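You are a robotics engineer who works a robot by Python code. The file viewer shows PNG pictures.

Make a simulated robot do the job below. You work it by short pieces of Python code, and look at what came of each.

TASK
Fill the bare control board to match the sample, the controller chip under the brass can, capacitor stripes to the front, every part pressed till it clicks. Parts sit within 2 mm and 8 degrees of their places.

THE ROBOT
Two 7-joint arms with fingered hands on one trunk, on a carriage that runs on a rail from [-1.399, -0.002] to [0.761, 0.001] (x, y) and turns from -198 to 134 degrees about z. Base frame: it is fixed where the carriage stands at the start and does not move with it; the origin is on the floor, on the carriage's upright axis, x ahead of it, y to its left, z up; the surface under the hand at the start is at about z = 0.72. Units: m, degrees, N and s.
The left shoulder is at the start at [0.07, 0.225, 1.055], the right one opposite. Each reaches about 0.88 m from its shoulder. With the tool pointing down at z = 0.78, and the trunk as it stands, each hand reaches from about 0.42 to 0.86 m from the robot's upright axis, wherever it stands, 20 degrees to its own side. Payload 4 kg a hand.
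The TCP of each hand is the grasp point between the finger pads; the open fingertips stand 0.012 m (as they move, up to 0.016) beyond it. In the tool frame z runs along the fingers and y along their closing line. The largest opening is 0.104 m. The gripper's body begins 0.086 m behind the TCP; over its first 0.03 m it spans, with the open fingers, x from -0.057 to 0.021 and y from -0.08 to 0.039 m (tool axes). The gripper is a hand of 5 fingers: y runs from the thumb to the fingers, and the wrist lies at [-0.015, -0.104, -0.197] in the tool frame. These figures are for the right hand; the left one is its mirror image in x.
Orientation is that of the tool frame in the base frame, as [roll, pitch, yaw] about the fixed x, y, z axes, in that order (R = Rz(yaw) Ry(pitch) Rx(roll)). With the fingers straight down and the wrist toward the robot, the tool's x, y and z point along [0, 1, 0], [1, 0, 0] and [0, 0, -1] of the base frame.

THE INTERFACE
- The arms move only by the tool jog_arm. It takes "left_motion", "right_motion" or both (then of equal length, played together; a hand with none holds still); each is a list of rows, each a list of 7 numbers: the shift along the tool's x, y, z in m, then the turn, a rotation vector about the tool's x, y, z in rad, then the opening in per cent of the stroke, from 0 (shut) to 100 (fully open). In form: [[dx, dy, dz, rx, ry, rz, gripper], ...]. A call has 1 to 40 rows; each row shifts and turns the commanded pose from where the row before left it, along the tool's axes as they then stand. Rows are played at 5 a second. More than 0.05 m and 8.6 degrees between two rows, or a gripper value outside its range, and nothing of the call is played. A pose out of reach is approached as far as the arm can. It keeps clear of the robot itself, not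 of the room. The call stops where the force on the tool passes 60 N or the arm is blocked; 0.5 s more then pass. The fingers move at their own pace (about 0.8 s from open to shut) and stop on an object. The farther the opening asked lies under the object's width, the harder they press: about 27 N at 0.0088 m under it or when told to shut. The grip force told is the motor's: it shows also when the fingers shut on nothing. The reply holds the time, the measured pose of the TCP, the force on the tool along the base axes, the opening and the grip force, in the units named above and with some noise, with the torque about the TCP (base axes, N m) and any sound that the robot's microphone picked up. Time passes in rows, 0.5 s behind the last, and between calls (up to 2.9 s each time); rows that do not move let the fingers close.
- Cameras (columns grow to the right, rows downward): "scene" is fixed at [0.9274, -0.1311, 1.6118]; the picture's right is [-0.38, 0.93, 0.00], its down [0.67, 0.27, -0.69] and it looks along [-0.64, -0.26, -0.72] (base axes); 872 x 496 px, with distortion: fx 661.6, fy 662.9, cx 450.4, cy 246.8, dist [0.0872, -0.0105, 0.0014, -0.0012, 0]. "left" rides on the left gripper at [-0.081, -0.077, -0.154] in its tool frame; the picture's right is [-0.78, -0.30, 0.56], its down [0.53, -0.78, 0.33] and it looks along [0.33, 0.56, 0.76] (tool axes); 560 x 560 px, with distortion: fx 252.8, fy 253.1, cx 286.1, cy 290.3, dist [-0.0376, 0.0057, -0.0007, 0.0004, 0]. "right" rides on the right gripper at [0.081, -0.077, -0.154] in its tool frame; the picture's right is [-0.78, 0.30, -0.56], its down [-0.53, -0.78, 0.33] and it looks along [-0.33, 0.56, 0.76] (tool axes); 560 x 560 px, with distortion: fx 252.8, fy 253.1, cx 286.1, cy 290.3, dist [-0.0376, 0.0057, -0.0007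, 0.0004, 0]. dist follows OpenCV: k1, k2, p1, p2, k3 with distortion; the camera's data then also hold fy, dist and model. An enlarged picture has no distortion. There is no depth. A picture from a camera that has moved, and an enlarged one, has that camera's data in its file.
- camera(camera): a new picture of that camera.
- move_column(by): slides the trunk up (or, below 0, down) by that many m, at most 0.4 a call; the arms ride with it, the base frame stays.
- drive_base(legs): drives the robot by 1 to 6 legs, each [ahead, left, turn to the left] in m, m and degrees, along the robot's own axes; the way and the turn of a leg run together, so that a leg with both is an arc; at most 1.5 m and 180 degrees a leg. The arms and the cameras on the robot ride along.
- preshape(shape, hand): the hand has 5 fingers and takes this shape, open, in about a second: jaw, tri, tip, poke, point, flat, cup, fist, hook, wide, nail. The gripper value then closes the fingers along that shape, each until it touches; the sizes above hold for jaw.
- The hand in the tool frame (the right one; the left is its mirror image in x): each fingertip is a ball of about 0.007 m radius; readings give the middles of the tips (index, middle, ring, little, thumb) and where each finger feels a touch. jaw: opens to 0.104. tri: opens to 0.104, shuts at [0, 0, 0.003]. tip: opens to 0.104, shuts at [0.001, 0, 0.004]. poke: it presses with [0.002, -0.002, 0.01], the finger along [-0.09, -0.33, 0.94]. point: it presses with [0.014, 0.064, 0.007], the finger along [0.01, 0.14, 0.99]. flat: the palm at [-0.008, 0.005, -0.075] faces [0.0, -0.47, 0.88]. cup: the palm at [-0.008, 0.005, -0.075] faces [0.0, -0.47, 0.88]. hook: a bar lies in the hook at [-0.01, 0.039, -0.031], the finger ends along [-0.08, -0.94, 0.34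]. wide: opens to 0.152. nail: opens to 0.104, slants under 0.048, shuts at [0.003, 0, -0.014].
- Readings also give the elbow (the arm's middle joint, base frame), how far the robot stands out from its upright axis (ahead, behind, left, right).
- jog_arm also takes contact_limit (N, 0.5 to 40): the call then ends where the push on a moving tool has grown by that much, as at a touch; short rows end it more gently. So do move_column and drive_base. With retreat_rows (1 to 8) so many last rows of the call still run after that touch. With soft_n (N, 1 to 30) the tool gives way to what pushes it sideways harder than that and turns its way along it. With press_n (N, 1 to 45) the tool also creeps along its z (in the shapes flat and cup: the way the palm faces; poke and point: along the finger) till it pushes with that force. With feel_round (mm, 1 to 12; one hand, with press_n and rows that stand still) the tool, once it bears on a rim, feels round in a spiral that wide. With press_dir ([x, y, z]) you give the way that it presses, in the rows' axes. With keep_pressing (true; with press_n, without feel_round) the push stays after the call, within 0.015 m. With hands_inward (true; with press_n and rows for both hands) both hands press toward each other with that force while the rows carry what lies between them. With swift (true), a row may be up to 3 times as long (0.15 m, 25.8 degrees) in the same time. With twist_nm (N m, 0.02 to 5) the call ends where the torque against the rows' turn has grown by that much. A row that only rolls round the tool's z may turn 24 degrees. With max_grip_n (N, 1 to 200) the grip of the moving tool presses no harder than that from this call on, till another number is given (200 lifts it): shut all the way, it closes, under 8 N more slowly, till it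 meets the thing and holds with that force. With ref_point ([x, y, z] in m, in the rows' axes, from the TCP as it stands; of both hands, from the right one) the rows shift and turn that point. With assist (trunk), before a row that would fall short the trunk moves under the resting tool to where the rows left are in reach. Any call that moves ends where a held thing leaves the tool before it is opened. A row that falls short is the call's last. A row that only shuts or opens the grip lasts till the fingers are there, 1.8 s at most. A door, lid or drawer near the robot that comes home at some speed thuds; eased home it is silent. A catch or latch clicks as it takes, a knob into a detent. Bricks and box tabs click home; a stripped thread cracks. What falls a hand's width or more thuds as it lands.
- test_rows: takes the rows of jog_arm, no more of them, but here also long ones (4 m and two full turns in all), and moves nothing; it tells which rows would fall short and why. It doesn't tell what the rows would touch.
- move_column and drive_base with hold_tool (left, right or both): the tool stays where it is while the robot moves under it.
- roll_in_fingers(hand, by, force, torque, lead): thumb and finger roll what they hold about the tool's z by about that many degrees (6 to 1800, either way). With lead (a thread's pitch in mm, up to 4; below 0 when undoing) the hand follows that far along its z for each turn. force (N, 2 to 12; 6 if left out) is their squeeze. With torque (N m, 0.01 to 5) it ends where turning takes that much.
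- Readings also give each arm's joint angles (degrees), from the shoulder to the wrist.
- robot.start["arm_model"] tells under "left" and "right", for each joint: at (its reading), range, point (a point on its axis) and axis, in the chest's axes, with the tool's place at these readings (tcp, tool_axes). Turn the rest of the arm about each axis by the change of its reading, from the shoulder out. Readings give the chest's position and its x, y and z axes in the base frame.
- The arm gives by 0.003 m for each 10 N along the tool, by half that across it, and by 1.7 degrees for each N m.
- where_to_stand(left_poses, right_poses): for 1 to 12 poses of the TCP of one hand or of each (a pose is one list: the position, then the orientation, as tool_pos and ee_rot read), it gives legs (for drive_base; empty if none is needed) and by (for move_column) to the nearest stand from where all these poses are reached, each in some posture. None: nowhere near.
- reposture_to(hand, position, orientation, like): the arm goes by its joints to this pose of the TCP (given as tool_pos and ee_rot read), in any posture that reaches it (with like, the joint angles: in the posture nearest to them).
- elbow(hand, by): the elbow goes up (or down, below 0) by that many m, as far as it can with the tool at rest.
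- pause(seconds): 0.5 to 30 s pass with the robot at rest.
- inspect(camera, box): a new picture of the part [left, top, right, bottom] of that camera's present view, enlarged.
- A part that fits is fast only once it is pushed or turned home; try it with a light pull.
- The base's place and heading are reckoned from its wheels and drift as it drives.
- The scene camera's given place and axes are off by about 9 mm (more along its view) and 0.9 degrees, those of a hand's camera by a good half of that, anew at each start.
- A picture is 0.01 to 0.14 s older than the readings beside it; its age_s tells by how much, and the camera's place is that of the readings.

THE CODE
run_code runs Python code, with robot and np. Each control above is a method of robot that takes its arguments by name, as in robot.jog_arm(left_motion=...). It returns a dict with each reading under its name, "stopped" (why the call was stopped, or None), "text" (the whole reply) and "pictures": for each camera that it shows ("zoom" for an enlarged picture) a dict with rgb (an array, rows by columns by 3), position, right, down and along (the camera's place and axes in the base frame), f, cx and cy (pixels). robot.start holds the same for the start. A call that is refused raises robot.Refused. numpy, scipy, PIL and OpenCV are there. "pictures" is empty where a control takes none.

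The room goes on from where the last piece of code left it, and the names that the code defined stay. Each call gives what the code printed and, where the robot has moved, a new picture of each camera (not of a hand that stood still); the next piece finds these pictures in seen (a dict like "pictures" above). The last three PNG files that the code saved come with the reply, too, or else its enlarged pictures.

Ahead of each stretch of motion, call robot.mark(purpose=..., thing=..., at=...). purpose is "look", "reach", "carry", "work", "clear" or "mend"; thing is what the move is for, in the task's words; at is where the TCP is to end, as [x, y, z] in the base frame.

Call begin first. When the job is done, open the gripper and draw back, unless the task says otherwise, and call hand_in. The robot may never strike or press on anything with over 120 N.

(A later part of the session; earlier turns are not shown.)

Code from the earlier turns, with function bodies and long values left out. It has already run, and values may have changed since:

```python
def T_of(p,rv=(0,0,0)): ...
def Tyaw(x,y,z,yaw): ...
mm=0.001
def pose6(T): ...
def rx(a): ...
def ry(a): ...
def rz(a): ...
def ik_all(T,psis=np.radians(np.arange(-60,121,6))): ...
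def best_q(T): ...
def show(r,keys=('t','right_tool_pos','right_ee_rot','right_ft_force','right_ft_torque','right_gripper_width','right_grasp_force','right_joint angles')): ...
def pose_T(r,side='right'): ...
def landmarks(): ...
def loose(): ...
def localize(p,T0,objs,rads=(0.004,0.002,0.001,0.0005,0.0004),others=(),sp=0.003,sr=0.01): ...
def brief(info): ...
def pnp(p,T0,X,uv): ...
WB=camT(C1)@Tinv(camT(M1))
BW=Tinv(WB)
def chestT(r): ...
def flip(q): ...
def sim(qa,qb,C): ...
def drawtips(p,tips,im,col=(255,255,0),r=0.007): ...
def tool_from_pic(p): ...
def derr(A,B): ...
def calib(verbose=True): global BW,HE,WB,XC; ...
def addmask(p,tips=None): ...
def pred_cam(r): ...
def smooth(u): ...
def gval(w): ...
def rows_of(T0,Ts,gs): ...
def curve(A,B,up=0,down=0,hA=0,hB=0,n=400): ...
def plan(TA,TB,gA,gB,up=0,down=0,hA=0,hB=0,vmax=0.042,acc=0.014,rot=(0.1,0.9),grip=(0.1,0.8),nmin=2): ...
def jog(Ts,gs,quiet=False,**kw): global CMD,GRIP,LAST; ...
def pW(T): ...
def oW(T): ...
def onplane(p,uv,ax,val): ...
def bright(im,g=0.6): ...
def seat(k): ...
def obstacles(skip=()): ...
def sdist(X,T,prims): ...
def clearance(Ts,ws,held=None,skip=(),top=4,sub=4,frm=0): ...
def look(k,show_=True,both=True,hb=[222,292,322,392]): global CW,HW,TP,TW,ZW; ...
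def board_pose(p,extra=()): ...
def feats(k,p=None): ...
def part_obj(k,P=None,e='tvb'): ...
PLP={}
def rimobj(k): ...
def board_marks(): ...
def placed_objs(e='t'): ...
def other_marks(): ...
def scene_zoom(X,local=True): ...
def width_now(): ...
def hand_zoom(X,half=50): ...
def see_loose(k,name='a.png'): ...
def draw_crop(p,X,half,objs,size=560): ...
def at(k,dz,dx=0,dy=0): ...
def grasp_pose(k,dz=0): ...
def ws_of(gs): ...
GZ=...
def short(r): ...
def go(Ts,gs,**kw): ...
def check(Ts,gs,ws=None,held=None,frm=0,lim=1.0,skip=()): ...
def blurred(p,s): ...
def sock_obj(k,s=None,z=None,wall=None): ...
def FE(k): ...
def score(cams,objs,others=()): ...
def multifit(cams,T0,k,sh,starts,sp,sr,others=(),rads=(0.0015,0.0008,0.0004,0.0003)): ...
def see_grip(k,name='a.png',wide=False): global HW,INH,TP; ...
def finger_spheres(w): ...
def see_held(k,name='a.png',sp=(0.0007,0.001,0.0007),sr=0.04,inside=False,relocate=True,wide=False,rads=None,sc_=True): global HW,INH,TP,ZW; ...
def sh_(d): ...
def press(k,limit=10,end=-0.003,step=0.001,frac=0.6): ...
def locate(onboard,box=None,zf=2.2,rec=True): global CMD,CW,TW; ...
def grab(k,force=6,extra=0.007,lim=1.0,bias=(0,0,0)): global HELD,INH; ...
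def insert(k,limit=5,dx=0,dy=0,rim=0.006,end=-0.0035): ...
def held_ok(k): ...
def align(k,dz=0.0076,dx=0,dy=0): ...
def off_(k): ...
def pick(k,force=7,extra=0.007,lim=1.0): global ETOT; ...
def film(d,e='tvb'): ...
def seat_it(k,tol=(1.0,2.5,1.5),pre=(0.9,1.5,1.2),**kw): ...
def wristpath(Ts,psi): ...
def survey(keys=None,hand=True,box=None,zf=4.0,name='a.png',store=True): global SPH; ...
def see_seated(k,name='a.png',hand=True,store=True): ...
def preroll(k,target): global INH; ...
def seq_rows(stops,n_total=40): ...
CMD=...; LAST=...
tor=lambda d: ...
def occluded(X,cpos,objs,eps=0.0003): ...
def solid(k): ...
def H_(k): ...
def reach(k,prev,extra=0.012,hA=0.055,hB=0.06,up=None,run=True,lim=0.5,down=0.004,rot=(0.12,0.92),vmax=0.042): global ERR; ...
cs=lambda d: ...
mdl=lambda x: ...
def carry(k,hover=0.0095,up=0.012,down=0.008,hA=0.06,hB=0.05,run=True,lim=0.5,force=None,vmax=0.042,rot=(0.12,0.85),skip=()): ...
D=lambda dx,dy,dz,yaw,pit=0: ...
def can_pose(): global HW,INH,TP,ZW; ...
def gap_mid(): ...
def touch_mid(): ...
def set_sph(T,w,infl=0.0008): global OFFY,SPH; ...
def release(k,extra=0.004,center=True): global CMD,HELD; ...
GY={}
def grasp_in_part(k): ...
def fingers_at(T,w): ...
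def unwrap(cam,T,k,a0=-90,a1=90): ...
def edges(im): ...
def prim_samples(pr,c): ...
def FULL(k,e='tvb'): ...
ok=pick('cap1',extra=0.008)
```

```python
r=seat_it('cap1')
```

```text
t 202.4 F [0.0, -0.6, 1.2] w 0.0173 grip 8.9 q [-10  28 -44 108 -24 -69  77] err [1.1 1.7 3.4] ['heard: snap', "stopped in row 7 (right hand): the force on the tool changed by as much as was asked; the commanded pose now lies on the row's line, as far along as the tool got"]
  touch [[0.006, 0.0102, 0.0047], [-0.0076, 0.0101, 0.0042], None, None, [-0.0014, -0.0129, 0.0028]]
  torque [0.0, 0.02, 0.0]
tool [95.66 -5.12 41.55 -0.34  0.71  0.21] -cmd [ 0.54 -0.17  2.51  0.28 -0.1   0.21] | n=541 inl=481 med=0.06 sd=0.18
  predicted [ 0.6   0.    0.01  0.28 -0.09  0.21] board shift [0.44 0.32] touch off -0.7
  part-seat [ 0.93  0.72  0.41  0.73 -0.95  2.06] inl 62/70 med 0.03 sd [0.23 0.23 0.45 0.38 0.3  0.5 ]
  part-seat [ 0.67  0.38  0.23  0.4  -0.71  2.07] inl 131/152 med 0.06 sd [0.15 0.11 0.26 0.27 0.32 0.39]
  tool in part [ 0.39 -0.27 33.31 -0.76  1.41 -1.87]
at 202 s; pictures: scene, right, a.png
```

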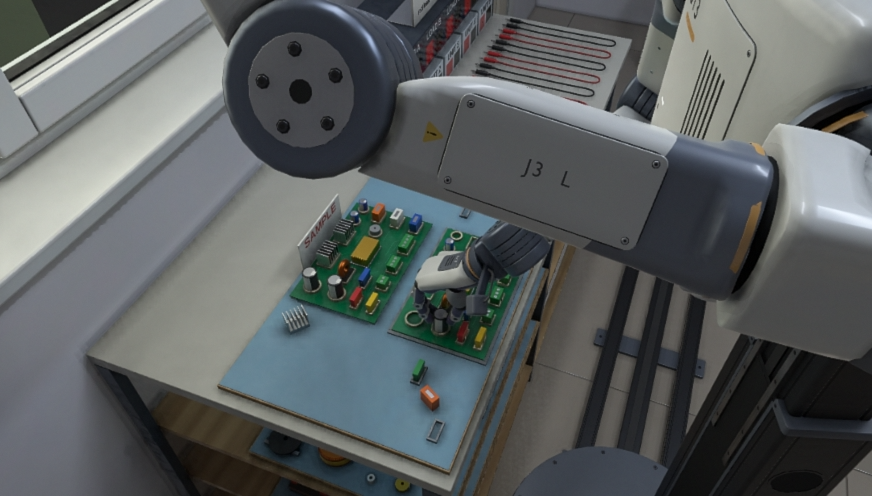

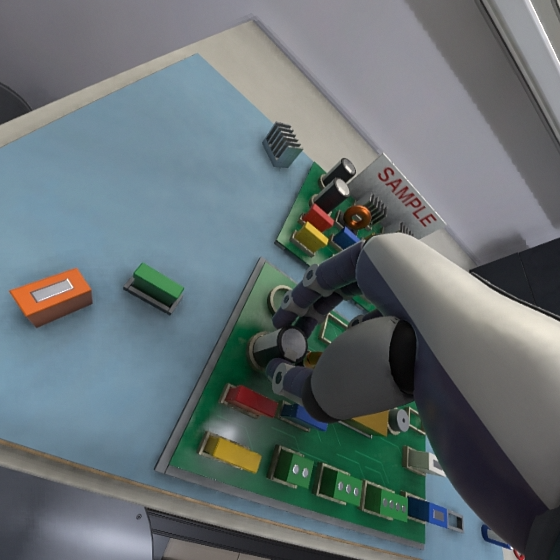

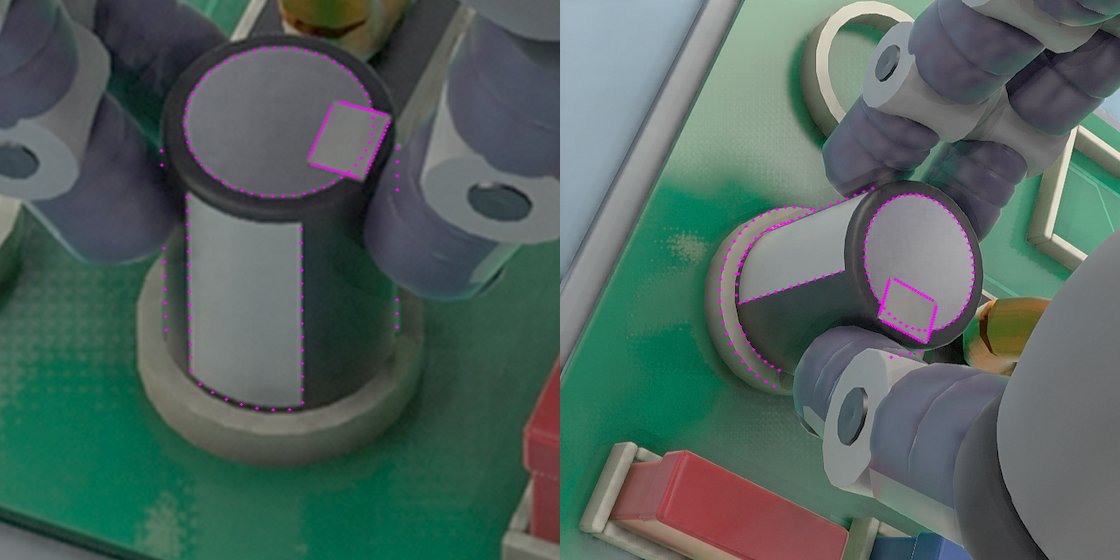

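```python
release('cap1',extra=0.005)
Ts,gs=plan(CMD,grasp_pose('orange',0.02),0,0,up=0.018,down=0.004,hA=0.04,hB=0.05,rot=(0.15,0.92))
print([wristpath(Ts,p) for p in(30,50,65,80)])
Tb=BW@seat('orange')@T_of((0,0,0.01))@grasp_in_part('orange')
Ts,gs=plan(grasp_pose('orange'),Tb,0,0,up=0.02,down=0.008,hA=0.08,hB=0.08,rot=(0.08,0.7))
print([wristpath(Ts,p) for p in(30,50,65,80)])
for gz in(19,21,22,23):
    GZ['orange']=gz
    print(gz,[clearance([seat('orange')@grasp_in_part('orange')]*2,[w*mm]*2,skip=('orange',),top=2) for w in(14,18)])
GZ['orange']=21
reach('orange','cap1',hA=0.04,hB=0.05,run=False,rot=(0.15,0.92))
```

```text
t 203.0 F [-0.4, -0.4, 0.7] w 0.0212 grip 0.2 q [-10  28 -44 108 -25 -69  77] err [-0.9  1.2 -1.1] []
  opened to 27.9 shift [-0.   1.7 -0. ]
['min|q6| 45  max step [1 1 0 3 6 3 9]', 'min|q6| 42  max step [1 1 0 3 5 4 8]', 'min|q6| 41  max step [1 1 0 3 4 5 8]', 'min|q6| 41  max step [1 1 0 3 3 5 7]']
['min|q6| 37  max step [3 2 5 5 5 4 8]', 'min|q6| 40  max step [4 2 5 5 5 5 8]', 'min|q6| 39  max step [6 3 7 5 4 5 7]', 'min|q6| 39  max step [7 3 8 5 3 5 7]']
19 [[(4.1, 'white', 'thumb', 0.0), (6.8, 'rim_orange', 'index', 0.0)], [(2.1, 'white', 'thumb', 0.0), (7.5, 'rim_orange', 'index', 0.0)]]
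21 [[(5.1, 'white', 'thumb', 0.0), (8.7, 'rim_orange', 'index', 0.0)], [(3.3, 'white', 'thumb', 0.0), (9.4, 'rim_orange', 'index', 0.0)]]
22 [[(5.7, 'white', 'thumb', 0.0), (9.7, 'rim_orange', 'index', 0.0)], [(3.9, 'white', 'thumb', 0.0), (10.3, 'rim_orange', 'index', 0.0)]]
23 [[(6.3, 'white', 'thumb', 0.0), (10.6, 'rim_orange', 'index', 0.0)], [(4.3, 'white', 'thumb', 0.0), (10.7, 'scap2', 'index', 0.0)]]
rows 17 clear [(6.6, 'redfilm', 'thumb', 0.0), (10.6, 'orange', 'index', 17.0), (12.5, 'toroid', 'middle', 0.0), (17.6, 'rim_cap1', 'index', 0.0)] 
  after lift [(1.8, 'cap1', 'middle', 0.0), (10.6, 'orange', 'index', 15.0)]
NOT RUN
at 203 s; pictures: scene, right
```

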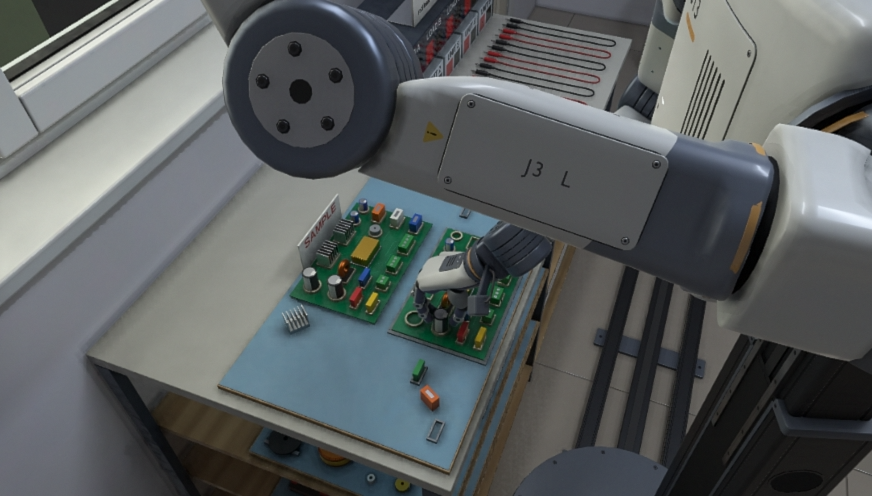

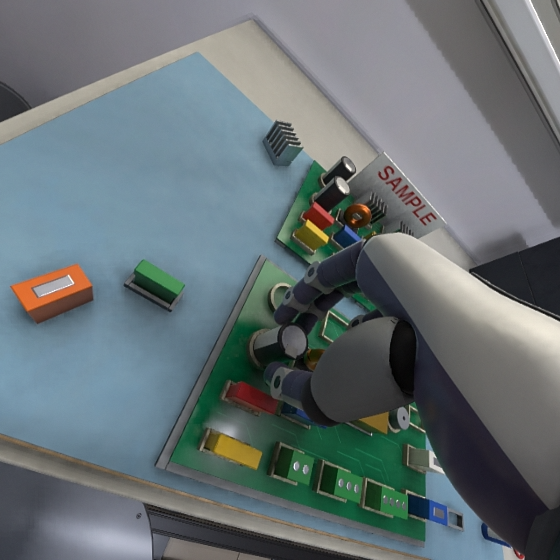

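```python
GZ['orange']=21.5
reach('orange','cap1',hA=0.04,hB=0.05,rot=(0.18,0.92),extra=0.0139,up=0.02)
```

```text
rows 17 clear [(6.6, 'redfilm', 'thumb', 0.0), (11.3, 'orange', 'index', 17.0), (12.5, 'toroid', 'middle', 0.0), (17.6, 'rim_cap1', 'index', 0.0)] 
  after lift [(1.8, 'cap1', 'middle', 0.0), (11.3, 'orange', 'index', 15.0)]
t 206.8 F [0.4, -0.1, -0.1] w 0.0268 grip 0.0 q [ 12  33 -67 101   3 -41  32] err [ 0.1  2.  -1.1] []
tool [221.69  29.24  41.12  -2.14   0.34  61.11] -cmd [-0.3   0.21 -0.2   0.06  0.34 -0.24] | n=252 inl=214 med=0.07 sd=0.29
orange [221.92  28.82   0.12  62.69] moved [-0.18 -0.15  0.    1.34] inl 59/64
  seated cap1 [-0.06  0.12  0.11 -0.16 -0.13  1.45] inl 18/87 med 0.20 board [0.4  0.37]
at 207 s; pictures: scene, right, a.png, b.png
```

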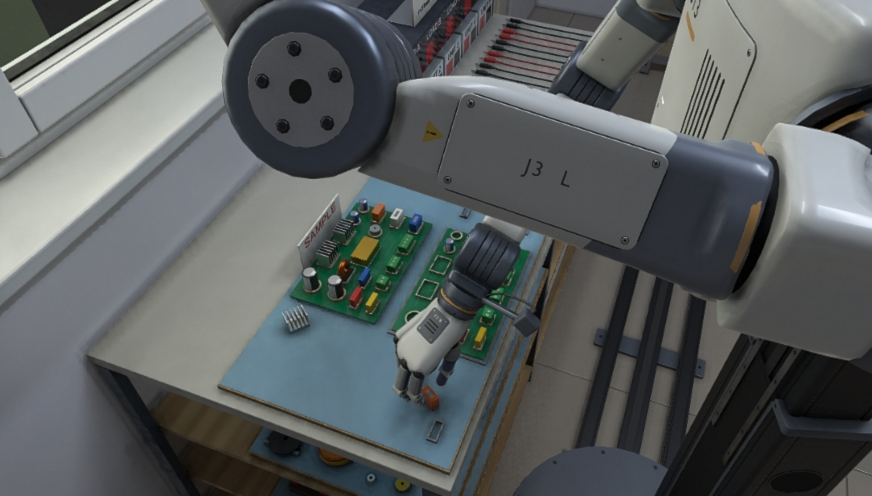

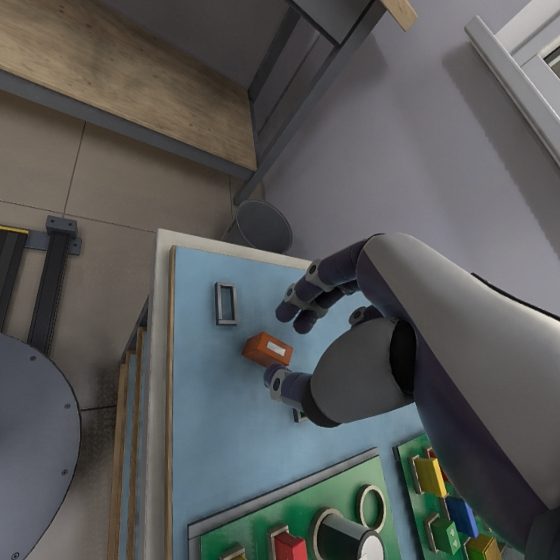

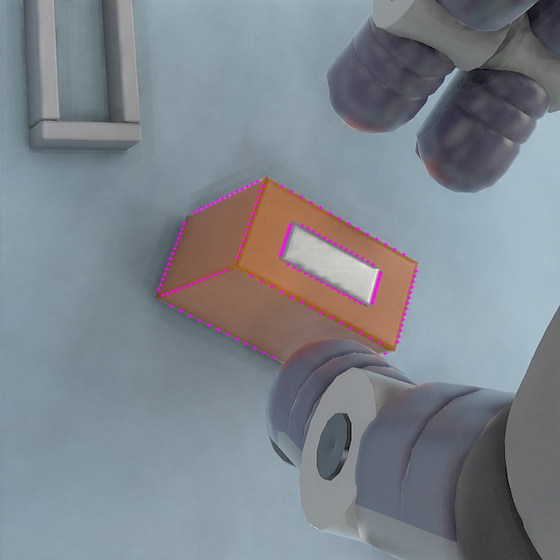

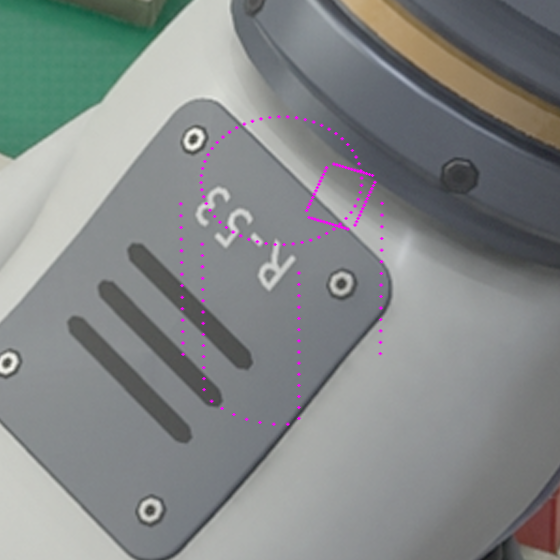

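```python
PLP.pop('cap1',None)
if pick('orange',extra=0.006): carry('orange',hover=0.0095,hA=0.085,hB=0.075,up=0.02,force=9,rot=(0.08,0.75))
```

```text
rows 4 clear [(15.0, 'mat', 'thumb', 4.0), (27.0, 'table', 'thumb', 4.0), (29.1, 'greenfilm', 'middle', 4.0), (65.0, 'board', 'thumb', 4.0)] 
t 209.1 F [-0.2, 0.3, 0.9] w 0.0127 grip 6.9 q [ 12  32 -68  98   4 -37  31] err [ 1.7  1.  -0.5] []
  touch [[0.0096, 0.0082, 0.0036], [-0.0088, 0.0069, 0.0034], None, None, [0.0, -0.0075, 0.0028]]
tool [222.05  28.76  24.69  -2.47   0.06  62.94] -cmd [ 0.52 -0.18 -0.47 -0.27  0.06  0.25] | n=95 inl=82 med=0.04 sd=0.69
  part moved [-0.02 -0.92 -0.03  0.39 -0.13 -0.34] inl 97/105 med 0.06 tool in part [ 0.08  0.95 24.59 -2.85  0.2   0.58]
rows 19 clear [(2.8, 'rim_orange', 'part', 19.0), (6.3, 'mat', 'part', 1.0), (8.8, 'board', 'part', 19.0), (9.0, 'white', 'thumb', 19.0)] 
t 213.2 F [0.4, -0.3, -0.6] w 0.012 grip 9.1 q [-28  56 -32 110 -24 -47  95] err [-0.1  2.2 -1.2] []
  touch [[0.0084, 0.0087, 0.0032], [-0.0094, 0.0078, 0.0034], None, None, [-0.0004, -0.0051, 0.0028]]
tool [-100.7   -17.73   41.48   -2.72    0.57    0.73] -cmd [-0.98  1.29  0.08  0.13  0.37  0.15] | n=596 inl=566 med=0.05 sd=0.18
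  predicted [-0.93  1.38  8.89  0.13  0.37  0.15] board shift [0.4  0.42] touch off 0.8
  part-seat [-0.5   1.9   8.95  1.26 -0.78 -0.92] inl 54/57 med 0.04 sd [0.24 0.26 0.44 0.58 0.46 0.76]
  part-seat [-0.61  1.62  8.67  0.86 -0.8  -0.81] inl 110/121 med 0.06 sd [0.15 0.11 0.21 0.41 0.38 0.52]
  tool in part [ 0.25  1.02 24.8  -3.55  1.39  1.53]
at 213 s; pictures: scene, right, b.png, a.png
```

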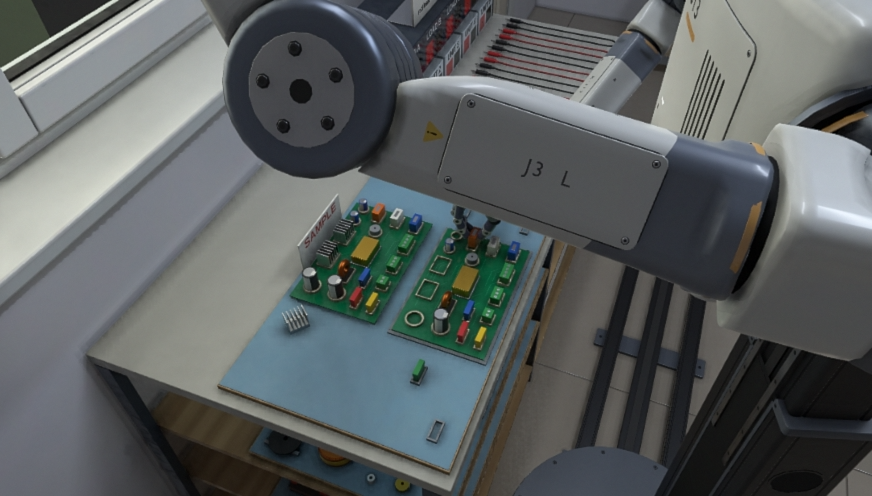

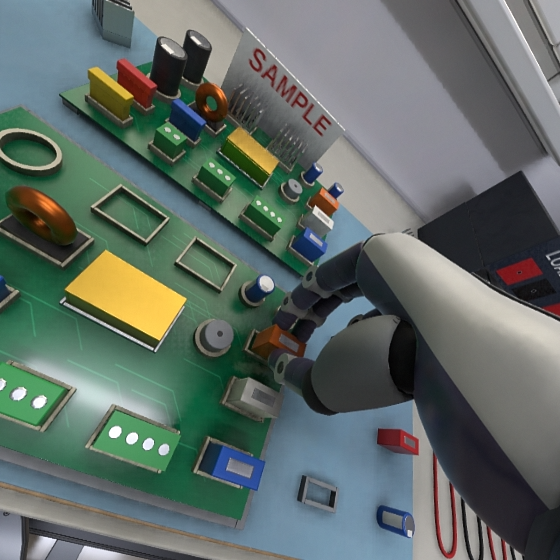

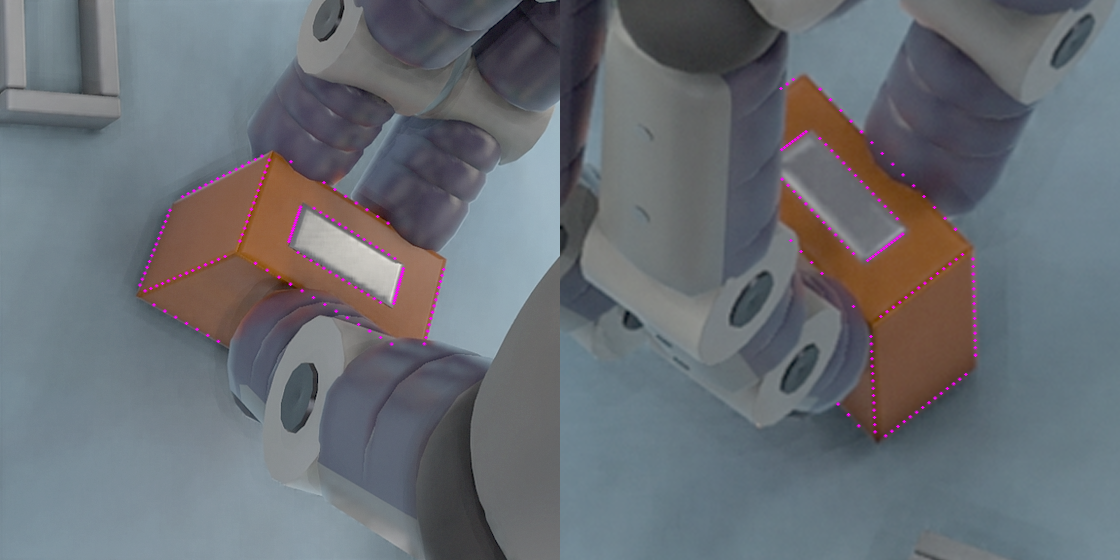

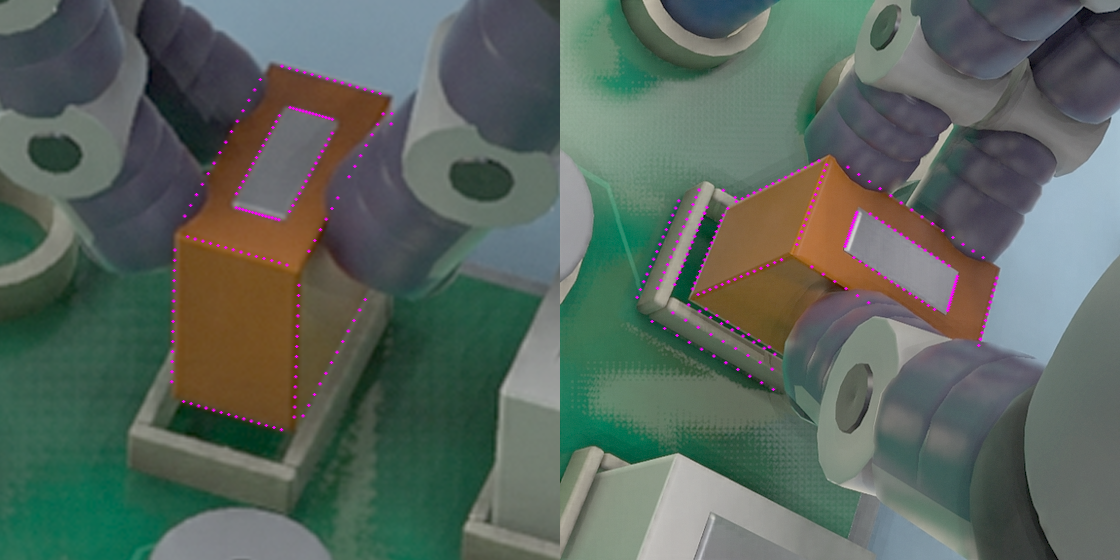

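```python
print(clearance([WB@at('orange',0)]*2,[0.014]*2,top=3))
r=seat_it('orange',tol=(1.25,2.5,1.5))
```

```text
[(5.4, 'white', 'thumb', 0.0), (9.0, 'rim_orange', 'thumb', 0.0), (10.5, 'scap2', 'index', 0.0)]
t 214.2 F [0.4, 0.3, 0.0] w 0.0111 grip 9.5 q [-27  55 -32 109 -25 -47  94] err [ 0.6 -0.9  0.6] []
  touch [[0.008, 0.0061, 0.0027], [-0.0078, 0.0067, 0.0036], None, None, [-0.0003, -0.0067, 0.0027]]
tool [-100.01  -18.81   40.64   -3.48    1.28    1.15] -cmd [-0.26  0.17  0.24  0.07 -0.11 -0.38] | n=591 inl=561 med=0.05 sd=0.17
  predicted [-0.22  0.2   7.84  0.07 -0.11 -0.38] board shift [0.36 0.41] touch off -1.0
  part-seat [-0.22  0.36  7.83 -0.12 -0.18 -0.25] inl 54/56 med 0.05 sd [0.19 0.21 0.34 0.5  0.43 0.67]
  part-seat [-0.21  0.36  7.77 -0.13 -0.2  -0.45] inl 112/118 med 0.04 sd [0.14 0.1  0.19 0.33 0.36 0.45]
  tool in part [ 0.28  0.77 24.87 -3.34  1.47  1.61]
t 216.2 F [-1.1, 1.1, 0.2] w 0.0111 grip 8.7 q [-27  54 -32 108 -25 -46  94] err [1.7 0.5 1.2] ['heard: snap', "stopped in row 6 (right hand): the force on the tool changed by as much as was asked; the commanded pose now lies on the row's line, as far along as the tool got"]
  touch [[0.0095, 0.0087, 0.0037], [-0.0093, 0.0063, 0.0031], None, None, [-0.0001, -0.0065, 0.0028]]
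  torque [0.02, -0.02, 0.04]
tool [-99.81 -19.35  32.65  -3.43   1.23   1.62] -cmd [-0.09 -0.12  1.51 -0.09 -0.24  0.01] | n=576 inl=551 med=0.05 sd=0.17
  predicted [ 0.01 -0.15 -0.22 -0.08 -0.24  0.01] board shift [0.36 0.3 ] touch off -0.1
  part-seat [-0.2  -0.11  0.05  0.16 -0.16 -0.02] inl 42/48 med 0.06 sd [0.28 0.32 0.48 0.93 0.7  0.83]
  part-seat [-0.06 -0.14 -0.02  0.04 -0.5   0.27] inl 87/98 med 0.06 sd [0.18 0.13 0.23 0.69 0.5  0.56]
  tool in part [ 0.47  0.81 24.67 -3.46  1.73  1.35]
at 216 s; pictures: scene, right, a.png
```

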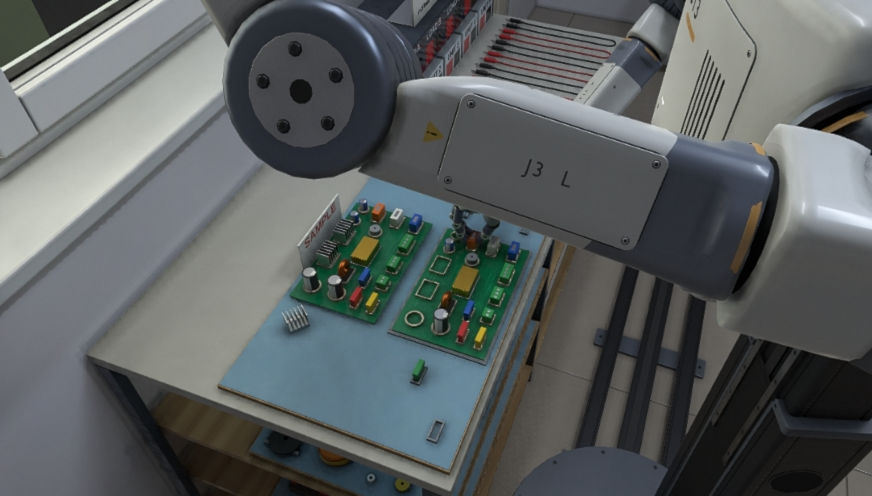

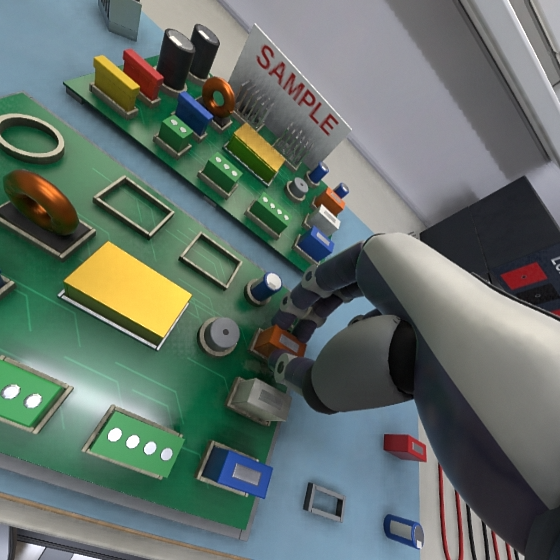

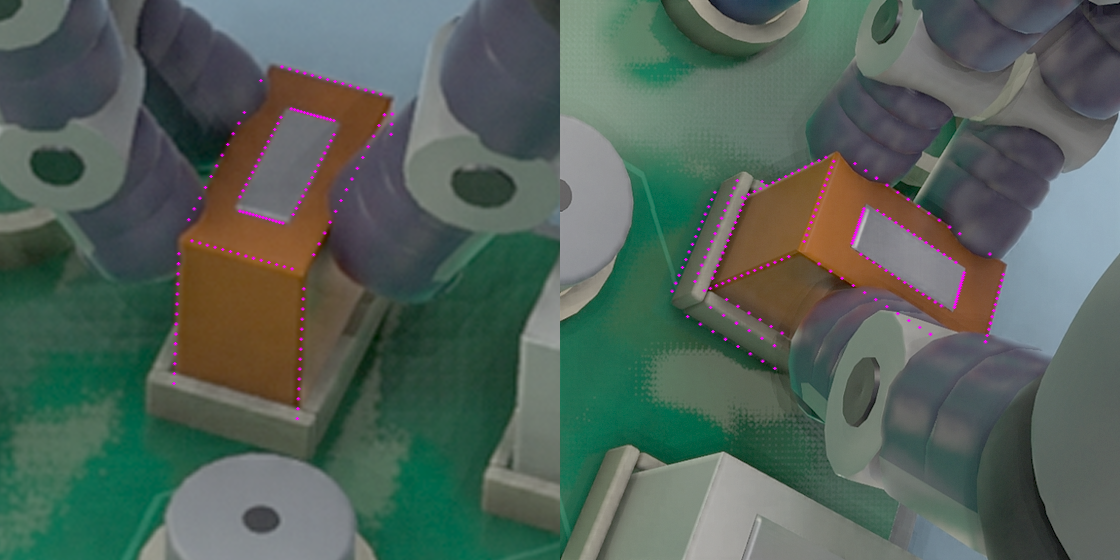

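```python
release('orange',extra=0.004)
for gy in(0.6,):
  for gz in(20,21,22,23):
    GZ['scap1']=gz;GY['scap1']=1.4
    print(gz,[clearance([seat('scap1')@grasp_in_part('scap1')]*2,[w*mm]*2,skip=('scap1',),top=2) for w in(13,17)])
for gz in(33,35,36):
    GZ['cap2']=gz;GY['cap2']=1.0
    print('cap2',gz,[clearance([seat('cap2')@grasp_in_part('cap2')]*2,[w*mm]*2,skip=('cap2',),top=2) for w in(23,27)])
GZ['scap1']=21.5;GY['scap1']=0.6
reach('scap1','orange',hA=0.04,hB=0.05,extra=0.014,run=False)
```

```text
t 217.4 F [-0.3, 0.0, 0.3] w 0.019 grip 0.1 q [-27  54 -32 108 -26 -46  94] err [ 2.   0.3 -0.6] []
  opened to 19.0 shift [ 0. -0.  0.]
20 [[(2.2, 'orange', 'thumb', 0.0), (7.5, 'rim_scap1', 'index', 0.0)], [(0.5, 'orange', 'thumb', 0.0), (8.1, 'rim_scap1', 'index', 0.0)]]
21 [[(2.9, 'orange', 'thumb', 0.0), (8.5, 'rim_scap1', 'index', 0.0)], [(0.9, 'orange', 'thumb', 0.0), (9.0, 'rim_scap1', 'index', 0.0)]]
22 [[(3.3, 'orange', 'thumb', 0.0), (9.5, 'rim_scap1', 'index', 0.0)], [(1.3, 'orange', 'thumb', 0.0), (10.0, 'rim_scap1', 'index', 0.0)]]
23 [[(3.7, 'orange', 'thumb', 0.0), (10.5, 'rim_scap1', 'index', 0.0)], [(1.8, 'orange', 'thumb', 0.0), (10.9, 'rim_scap1', 'index', 0.0)]]
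cap2 33 [[(1.8, 'cap1', 'thumb', 0.0), (20.3, 'rim_cap2', 'thumb', 0.0)], [(-0.0, 'cap1', 'thumb', 0.0), (20.6, 'rim_cap2', 'thumb', 0.0)]]
cap2 35 [[(3.0, 'cap1', 'thumb', 0.0), (22.3, 'rim_cap2', 'thumb', 0.0)], [(1.3, 'cap1', 'thumb', 0.0), (22.5, 'rim_cap2', 'thumb', 0.0)]]
cap2 36 [[(3.7, 'cap1', 'thumb', 0.0), (23.3, 'rim_cap2', 'thumb', 0.0)], [(1.7, 'cap1', 'thumb', 0.0), (23.5, 'rim_cap2', 'thumb', 0.0)]]
rows 10 clear [(2.3, 'white', 'thumb', 0.0), (9.7, 'scap2', 'index', 0.0), (9.9, 'rim_orange', 'index', 0.0), (10.8, 'scap1', 'thumb', 10.0)] 
  after lift [(10.8, 'scap1', 'thumb', 8.0), (16.5, 'orange', 'index', 0.0)]
NOT RUN
at 217 s; pictures: scene, right
```

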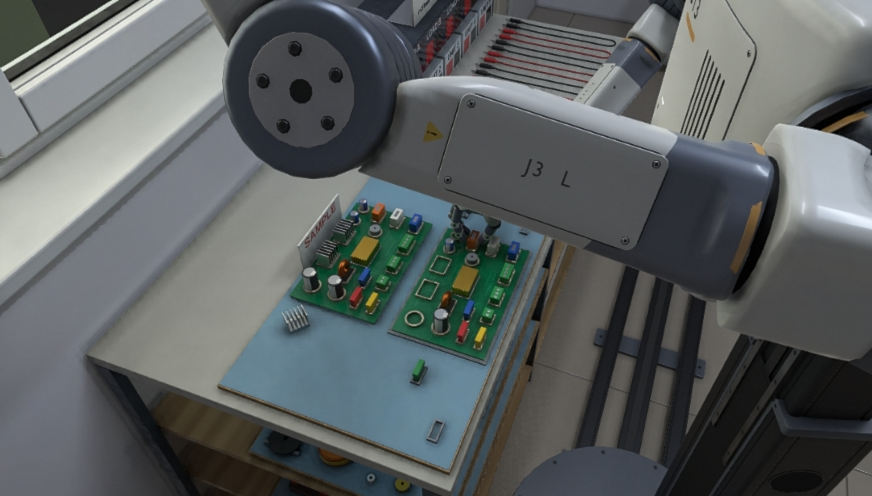

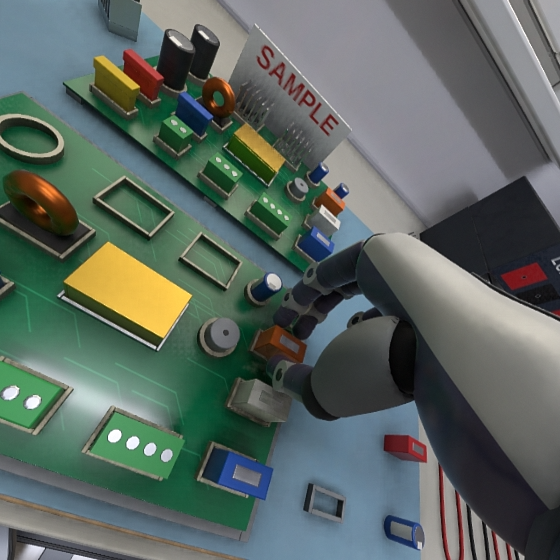

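```python
GY['scap1']=1.0;GZ['cap2']=35
reach('scap1','orange',hA=0.04,hB=0.05,extra=0.014)
```

```text
rows 10 clear [(2.3, 'white', 'thumb', 0.0), (9.7, 'scap2', 'index', 0.0), (9.9, 'rim_orange', 'index', 0.0), (10.9, 'scap1', 'index', 10.0)] 
  after lift [(10.9, 'scap1', 'index', 8.0), (16.5, 'orange', 'index', 0.0)]
t 219.7 F [-0.4, 0.4, -0.6] w 0.0271 grip 0.1 q [-50  75 -32 101 -55 -40 144] err [ 1. -1. -0.] []
tool [-261.91   55.61   40.7    -2.18    0.04   -0.07] -cmd [ 0.19 -0.59 -0.4   0.02  0.04  0.08] | n=505 inl=359 med=0.12 sd=0.15
scap1 [-262.25   55.04   -0.1    -0.51] moved [-0.15 -0.04  0.   -0.35] inl 68/72
  seated orange [ 0.01 -0.05  0.13 -0.01 -0.17  0.23] inl 55/56 med 0.04 board [0.35 0.29]
at 220 s; pictures: scene, right, a.png, b.png
```

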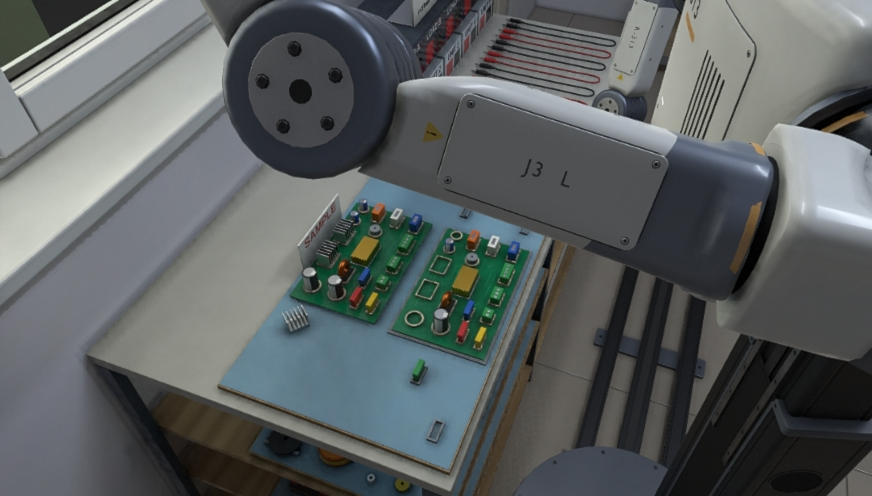

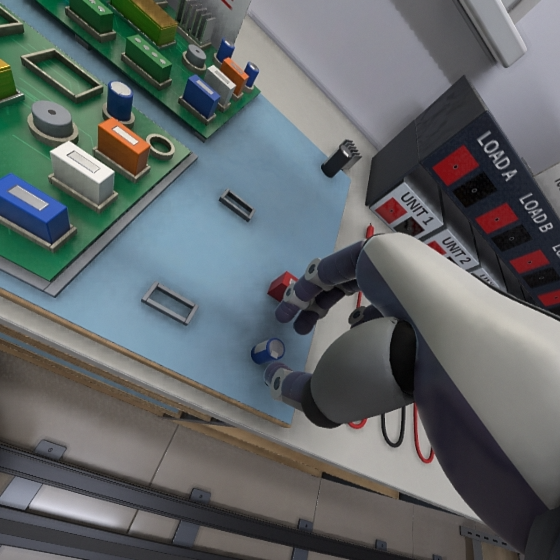

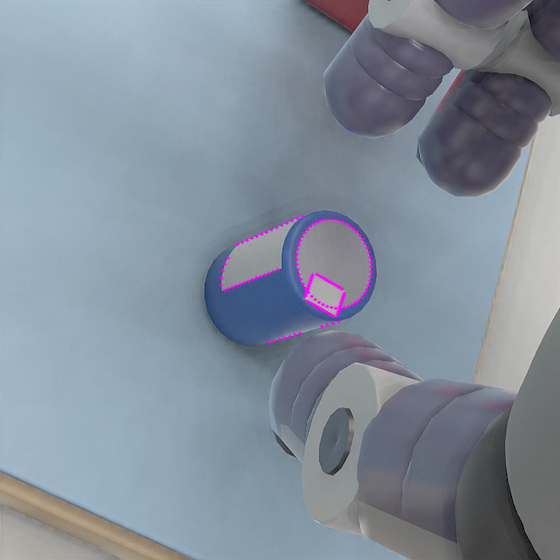

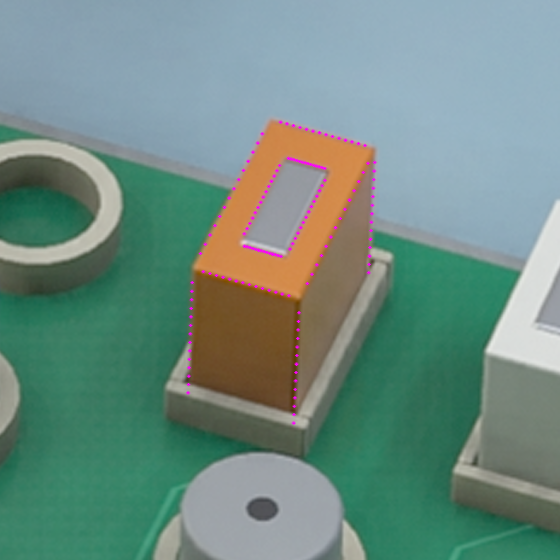

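```python
see_seated('t4',name='c.png');see_seated('cap1',name='c.png')
print([j['range'] for j in robot.start['arm_model']['right']['joints']] if 'joints' in robot.start['arm_model']['right'] else robot.start['arm_model']['right'].keys())
if pick('scap1',extra=0.008): carry('scap1',hover=0.0105,hA=0.055,hB=0.05,up=0.018,force=9,vmax=0.036)
```

```text
seated t4 [-0.05  0.08  0.22  0.03  0.16  0.68] inl 64/72 med 0.04 board [0.42 0.29]
  seated cap1 [-0.01 -0.    0.08 -0.02  0.05  2.05] inl 82/87 med 0.03 board [0.46 0.28]
dict_keys(['at', 'range', 'point', 'axis', 'slides', 'tcp', 'tool_axes'])
rows 4 clear [(14.7, 'mat', 'thumb', 4.0), (19.1, 'redrelay', 'middle', 4.0), (26.7, 'table', 'thumb', 4.0), (116.3, 'board', 'index', 4.0)] 
t 221.8 F [0.1, -0.3, -0.2] w 0.0095 grip 4.6 q [-48  71 -32  98 -55 -38 143] err [ 1.3  0.8 -0.1] []
  touch [[0.0051, 0.006, 0.0041], [-0.0054, 0.0065, 0.0042], None, None, [-0.0013, -0.0073, 0.0034]]
tool [-261.62   55.56   24.69   -2.19    0.17   -0.6 ] -cmd [ 0.77 -0.43 -0.19  0.01  0.17 -0.09] | n=374 inl=267 med=0.11 sd=0.22
  part moved [ 0.48  0.11 -0.17 -1.67 -1.48  0.49] inl 63/66 med 0.02 tool in part [ 0.8  -0.31 24.96 -0.53  1.67 -0.53]
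rows 11 clear [(3.9, 'rim_scap1', 'part', 11.0), (8.7, 'mat', 'part', 1.0), (9.9, 'board', 'part', 11.0), (10.1, 'orange', 'thumb', 11.0)] 
t 224.4 F [0.3, -0.2, 0.1] w 0.0083 grip 6.2 q [-18  59 -36 107 -13 -48  91] err [0.9 1.2 0.8] []
  touch [[0.0042, 0.006, 0.0045], [-0.0068, 0.007, 0.0038], None, None, [-0.0012, -0.0071, 0.0035]]
tool [-106.44  -56.55   44.23   -0.53    1.53   -0.53] -cmd [-0.1   0.68  1.4   0.   -0.14  0.  ] | n=500 inl=480 med=0.05 sd=0.22
  predicted [ 0.82 -0.23 11.27  0.   -0.13  0.  ] board shift [0.46 0.31] touch off 0.9
  part-seat [ 0.7  -0.5  11.27  1.25 -0.28 -3.46] inl 60/67 med 0.05 sd [0.3  0.26 0.52 0.62 0.5  0.78]
  part-seat [ 0.34 -0.84 10.51  1.39 -0.32 -3.2 ] inl 119/146 med 0.06 sd [0.16 0.1  0.21 0.42 0.41 0.62]
  tool in part [ 1.34  0.99 25.7  -1.91  1.91  2.63]
at 224 s; pictures: scene, right, c.png, b.png, a.png
```

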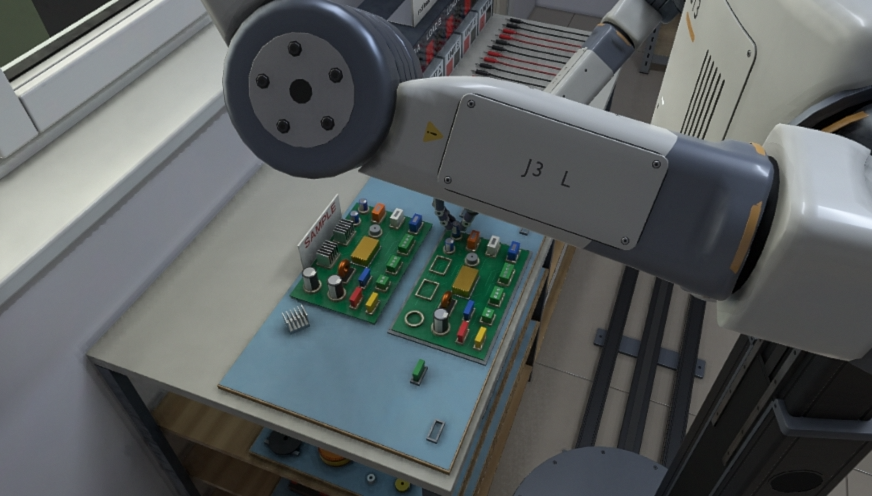

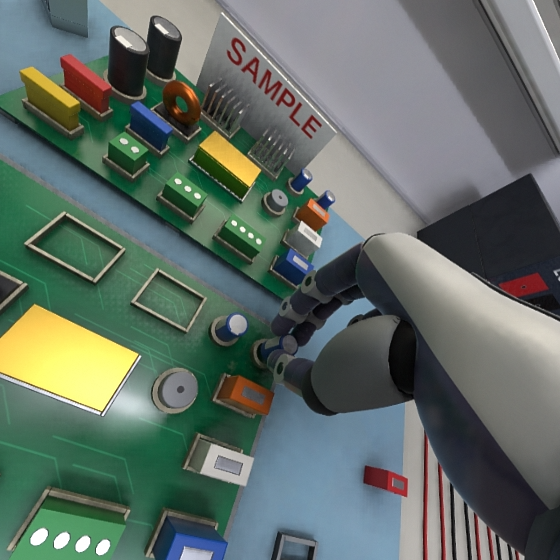

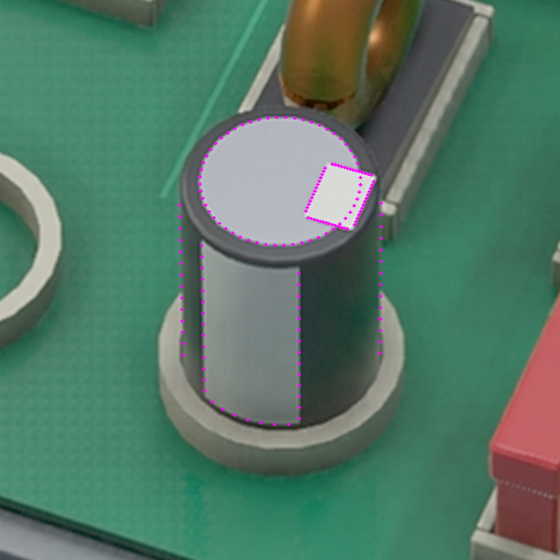

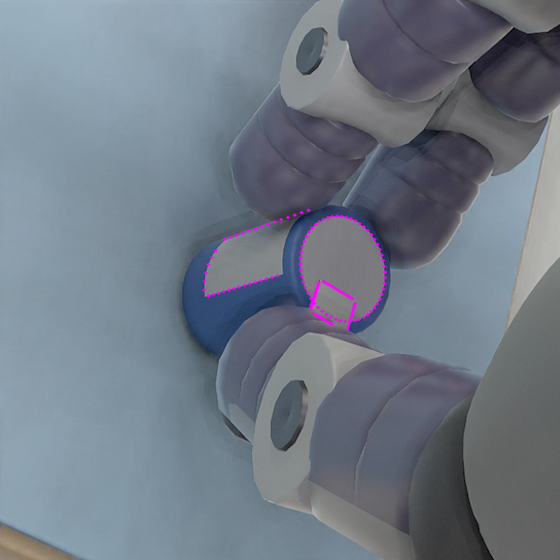

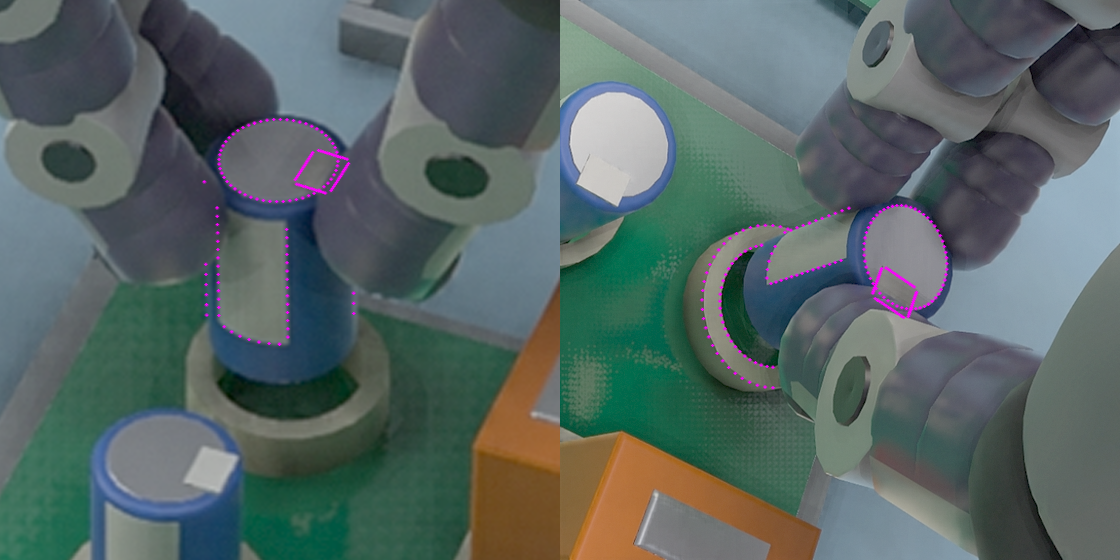

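```python
print(clearance([WB@at('scap1',0)]*2,[0.013]*2,top=3))
align('scap1');o=off_('scap1');print(o)
if o[0]<1.2 and o[1]<2.5 and o[2]<3: r=insert('scap1')
```

```text
[(3.5, 'orange', 'thumb', 0.0), (9.8, 'rim_scap1', 'index', 0.0), (13.3, 'rim_orange', 'thumb', 0.0)]
t 225.4 F [0.5, 0.4, 0.0] w 0.0077 grip 5.8 q [-18  60 -38 106 -16 -45  92] err [ 0.8  0.3 -0.2] []
  touch [[0.0043, 0.005, 0.0046], [-0.007, 0.0067, 0.0042], None, None, [-0.0019, -0.0069, 0.0029]]
tool [-106.87  -55.01   41.12   -1.74    1.89    2.78] -cmd [-0.21  0.   -0.18  0.17 -0.02  0.15] | n=511 inl=495 med=0.05 sd=0.20
  predicted [-0.2   0.08  7.42  0.17 -0.02  0.15] board shift [0.37 0.31] touch off -0.4
  part-seat [-0.44  0.29  7.43  0.11  0.04  0.31] inl 62/67 med 0.02 sd [0.21 0.21 0.37 0.55 0.45 0.66]
  part-seat [-0.49  0.23  7.25  0.21  0.01  0.6 ] inl 123/148 med 0.04 sd [0.13 0.09 0.18 0.38 0.38 0.55]
  tool in part [ 1.63  0.85 25.86 -1.95  1.89  2.18]
(np.float64(0.5412947441089744), np.float64(0.21), np.float64(0.6))
t 227.2 F [-0.1, -0.8, 3.1] w 0.0099 grip 8.8 q [-19  58 -38 105 -18 -44  92] err [1.7 1.9 1.2] ['heard: snap']
  touch [[0.0041, 0.0047, 0.0042], [-0.0069, 0.0061, 0.0026], None, None, [-0.0015, -0.0068, 0.0031]]
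  torque [0.03, 0.01, -0.05]
tool [-106.41  -55.11   33.25   -2.29    1.69    2.29] -cmd [-0.04  0.04  1.49 -0.34 -0.2   0.11] | n=485 inl=474 med=0.05 sd=0.20
  predicted [ 0.07 -0.11 -0.61 -0.33 -0.22  0.12] board shift [0.38 0.32] touch off -0.4
  part-seat [-0.17 -0.2  -0.14 -0.27 -0.04  0.34] inl 62/68 med 0.02 sd [0.27 0.27 0.49 0.6  0.47 0.73]
  part-seat [-0.18 -0.06 -0.04 -0.07  0.18  0.39] inl 123/148 med 0.04 sd [0.14 0.1  0.19 0.41 0.4  0.61]
  tool in part [ 1.71  0.91 25.3  -2.23  1.51  1.9 ]
at 227 s; pictures: scene, right, a.png
```

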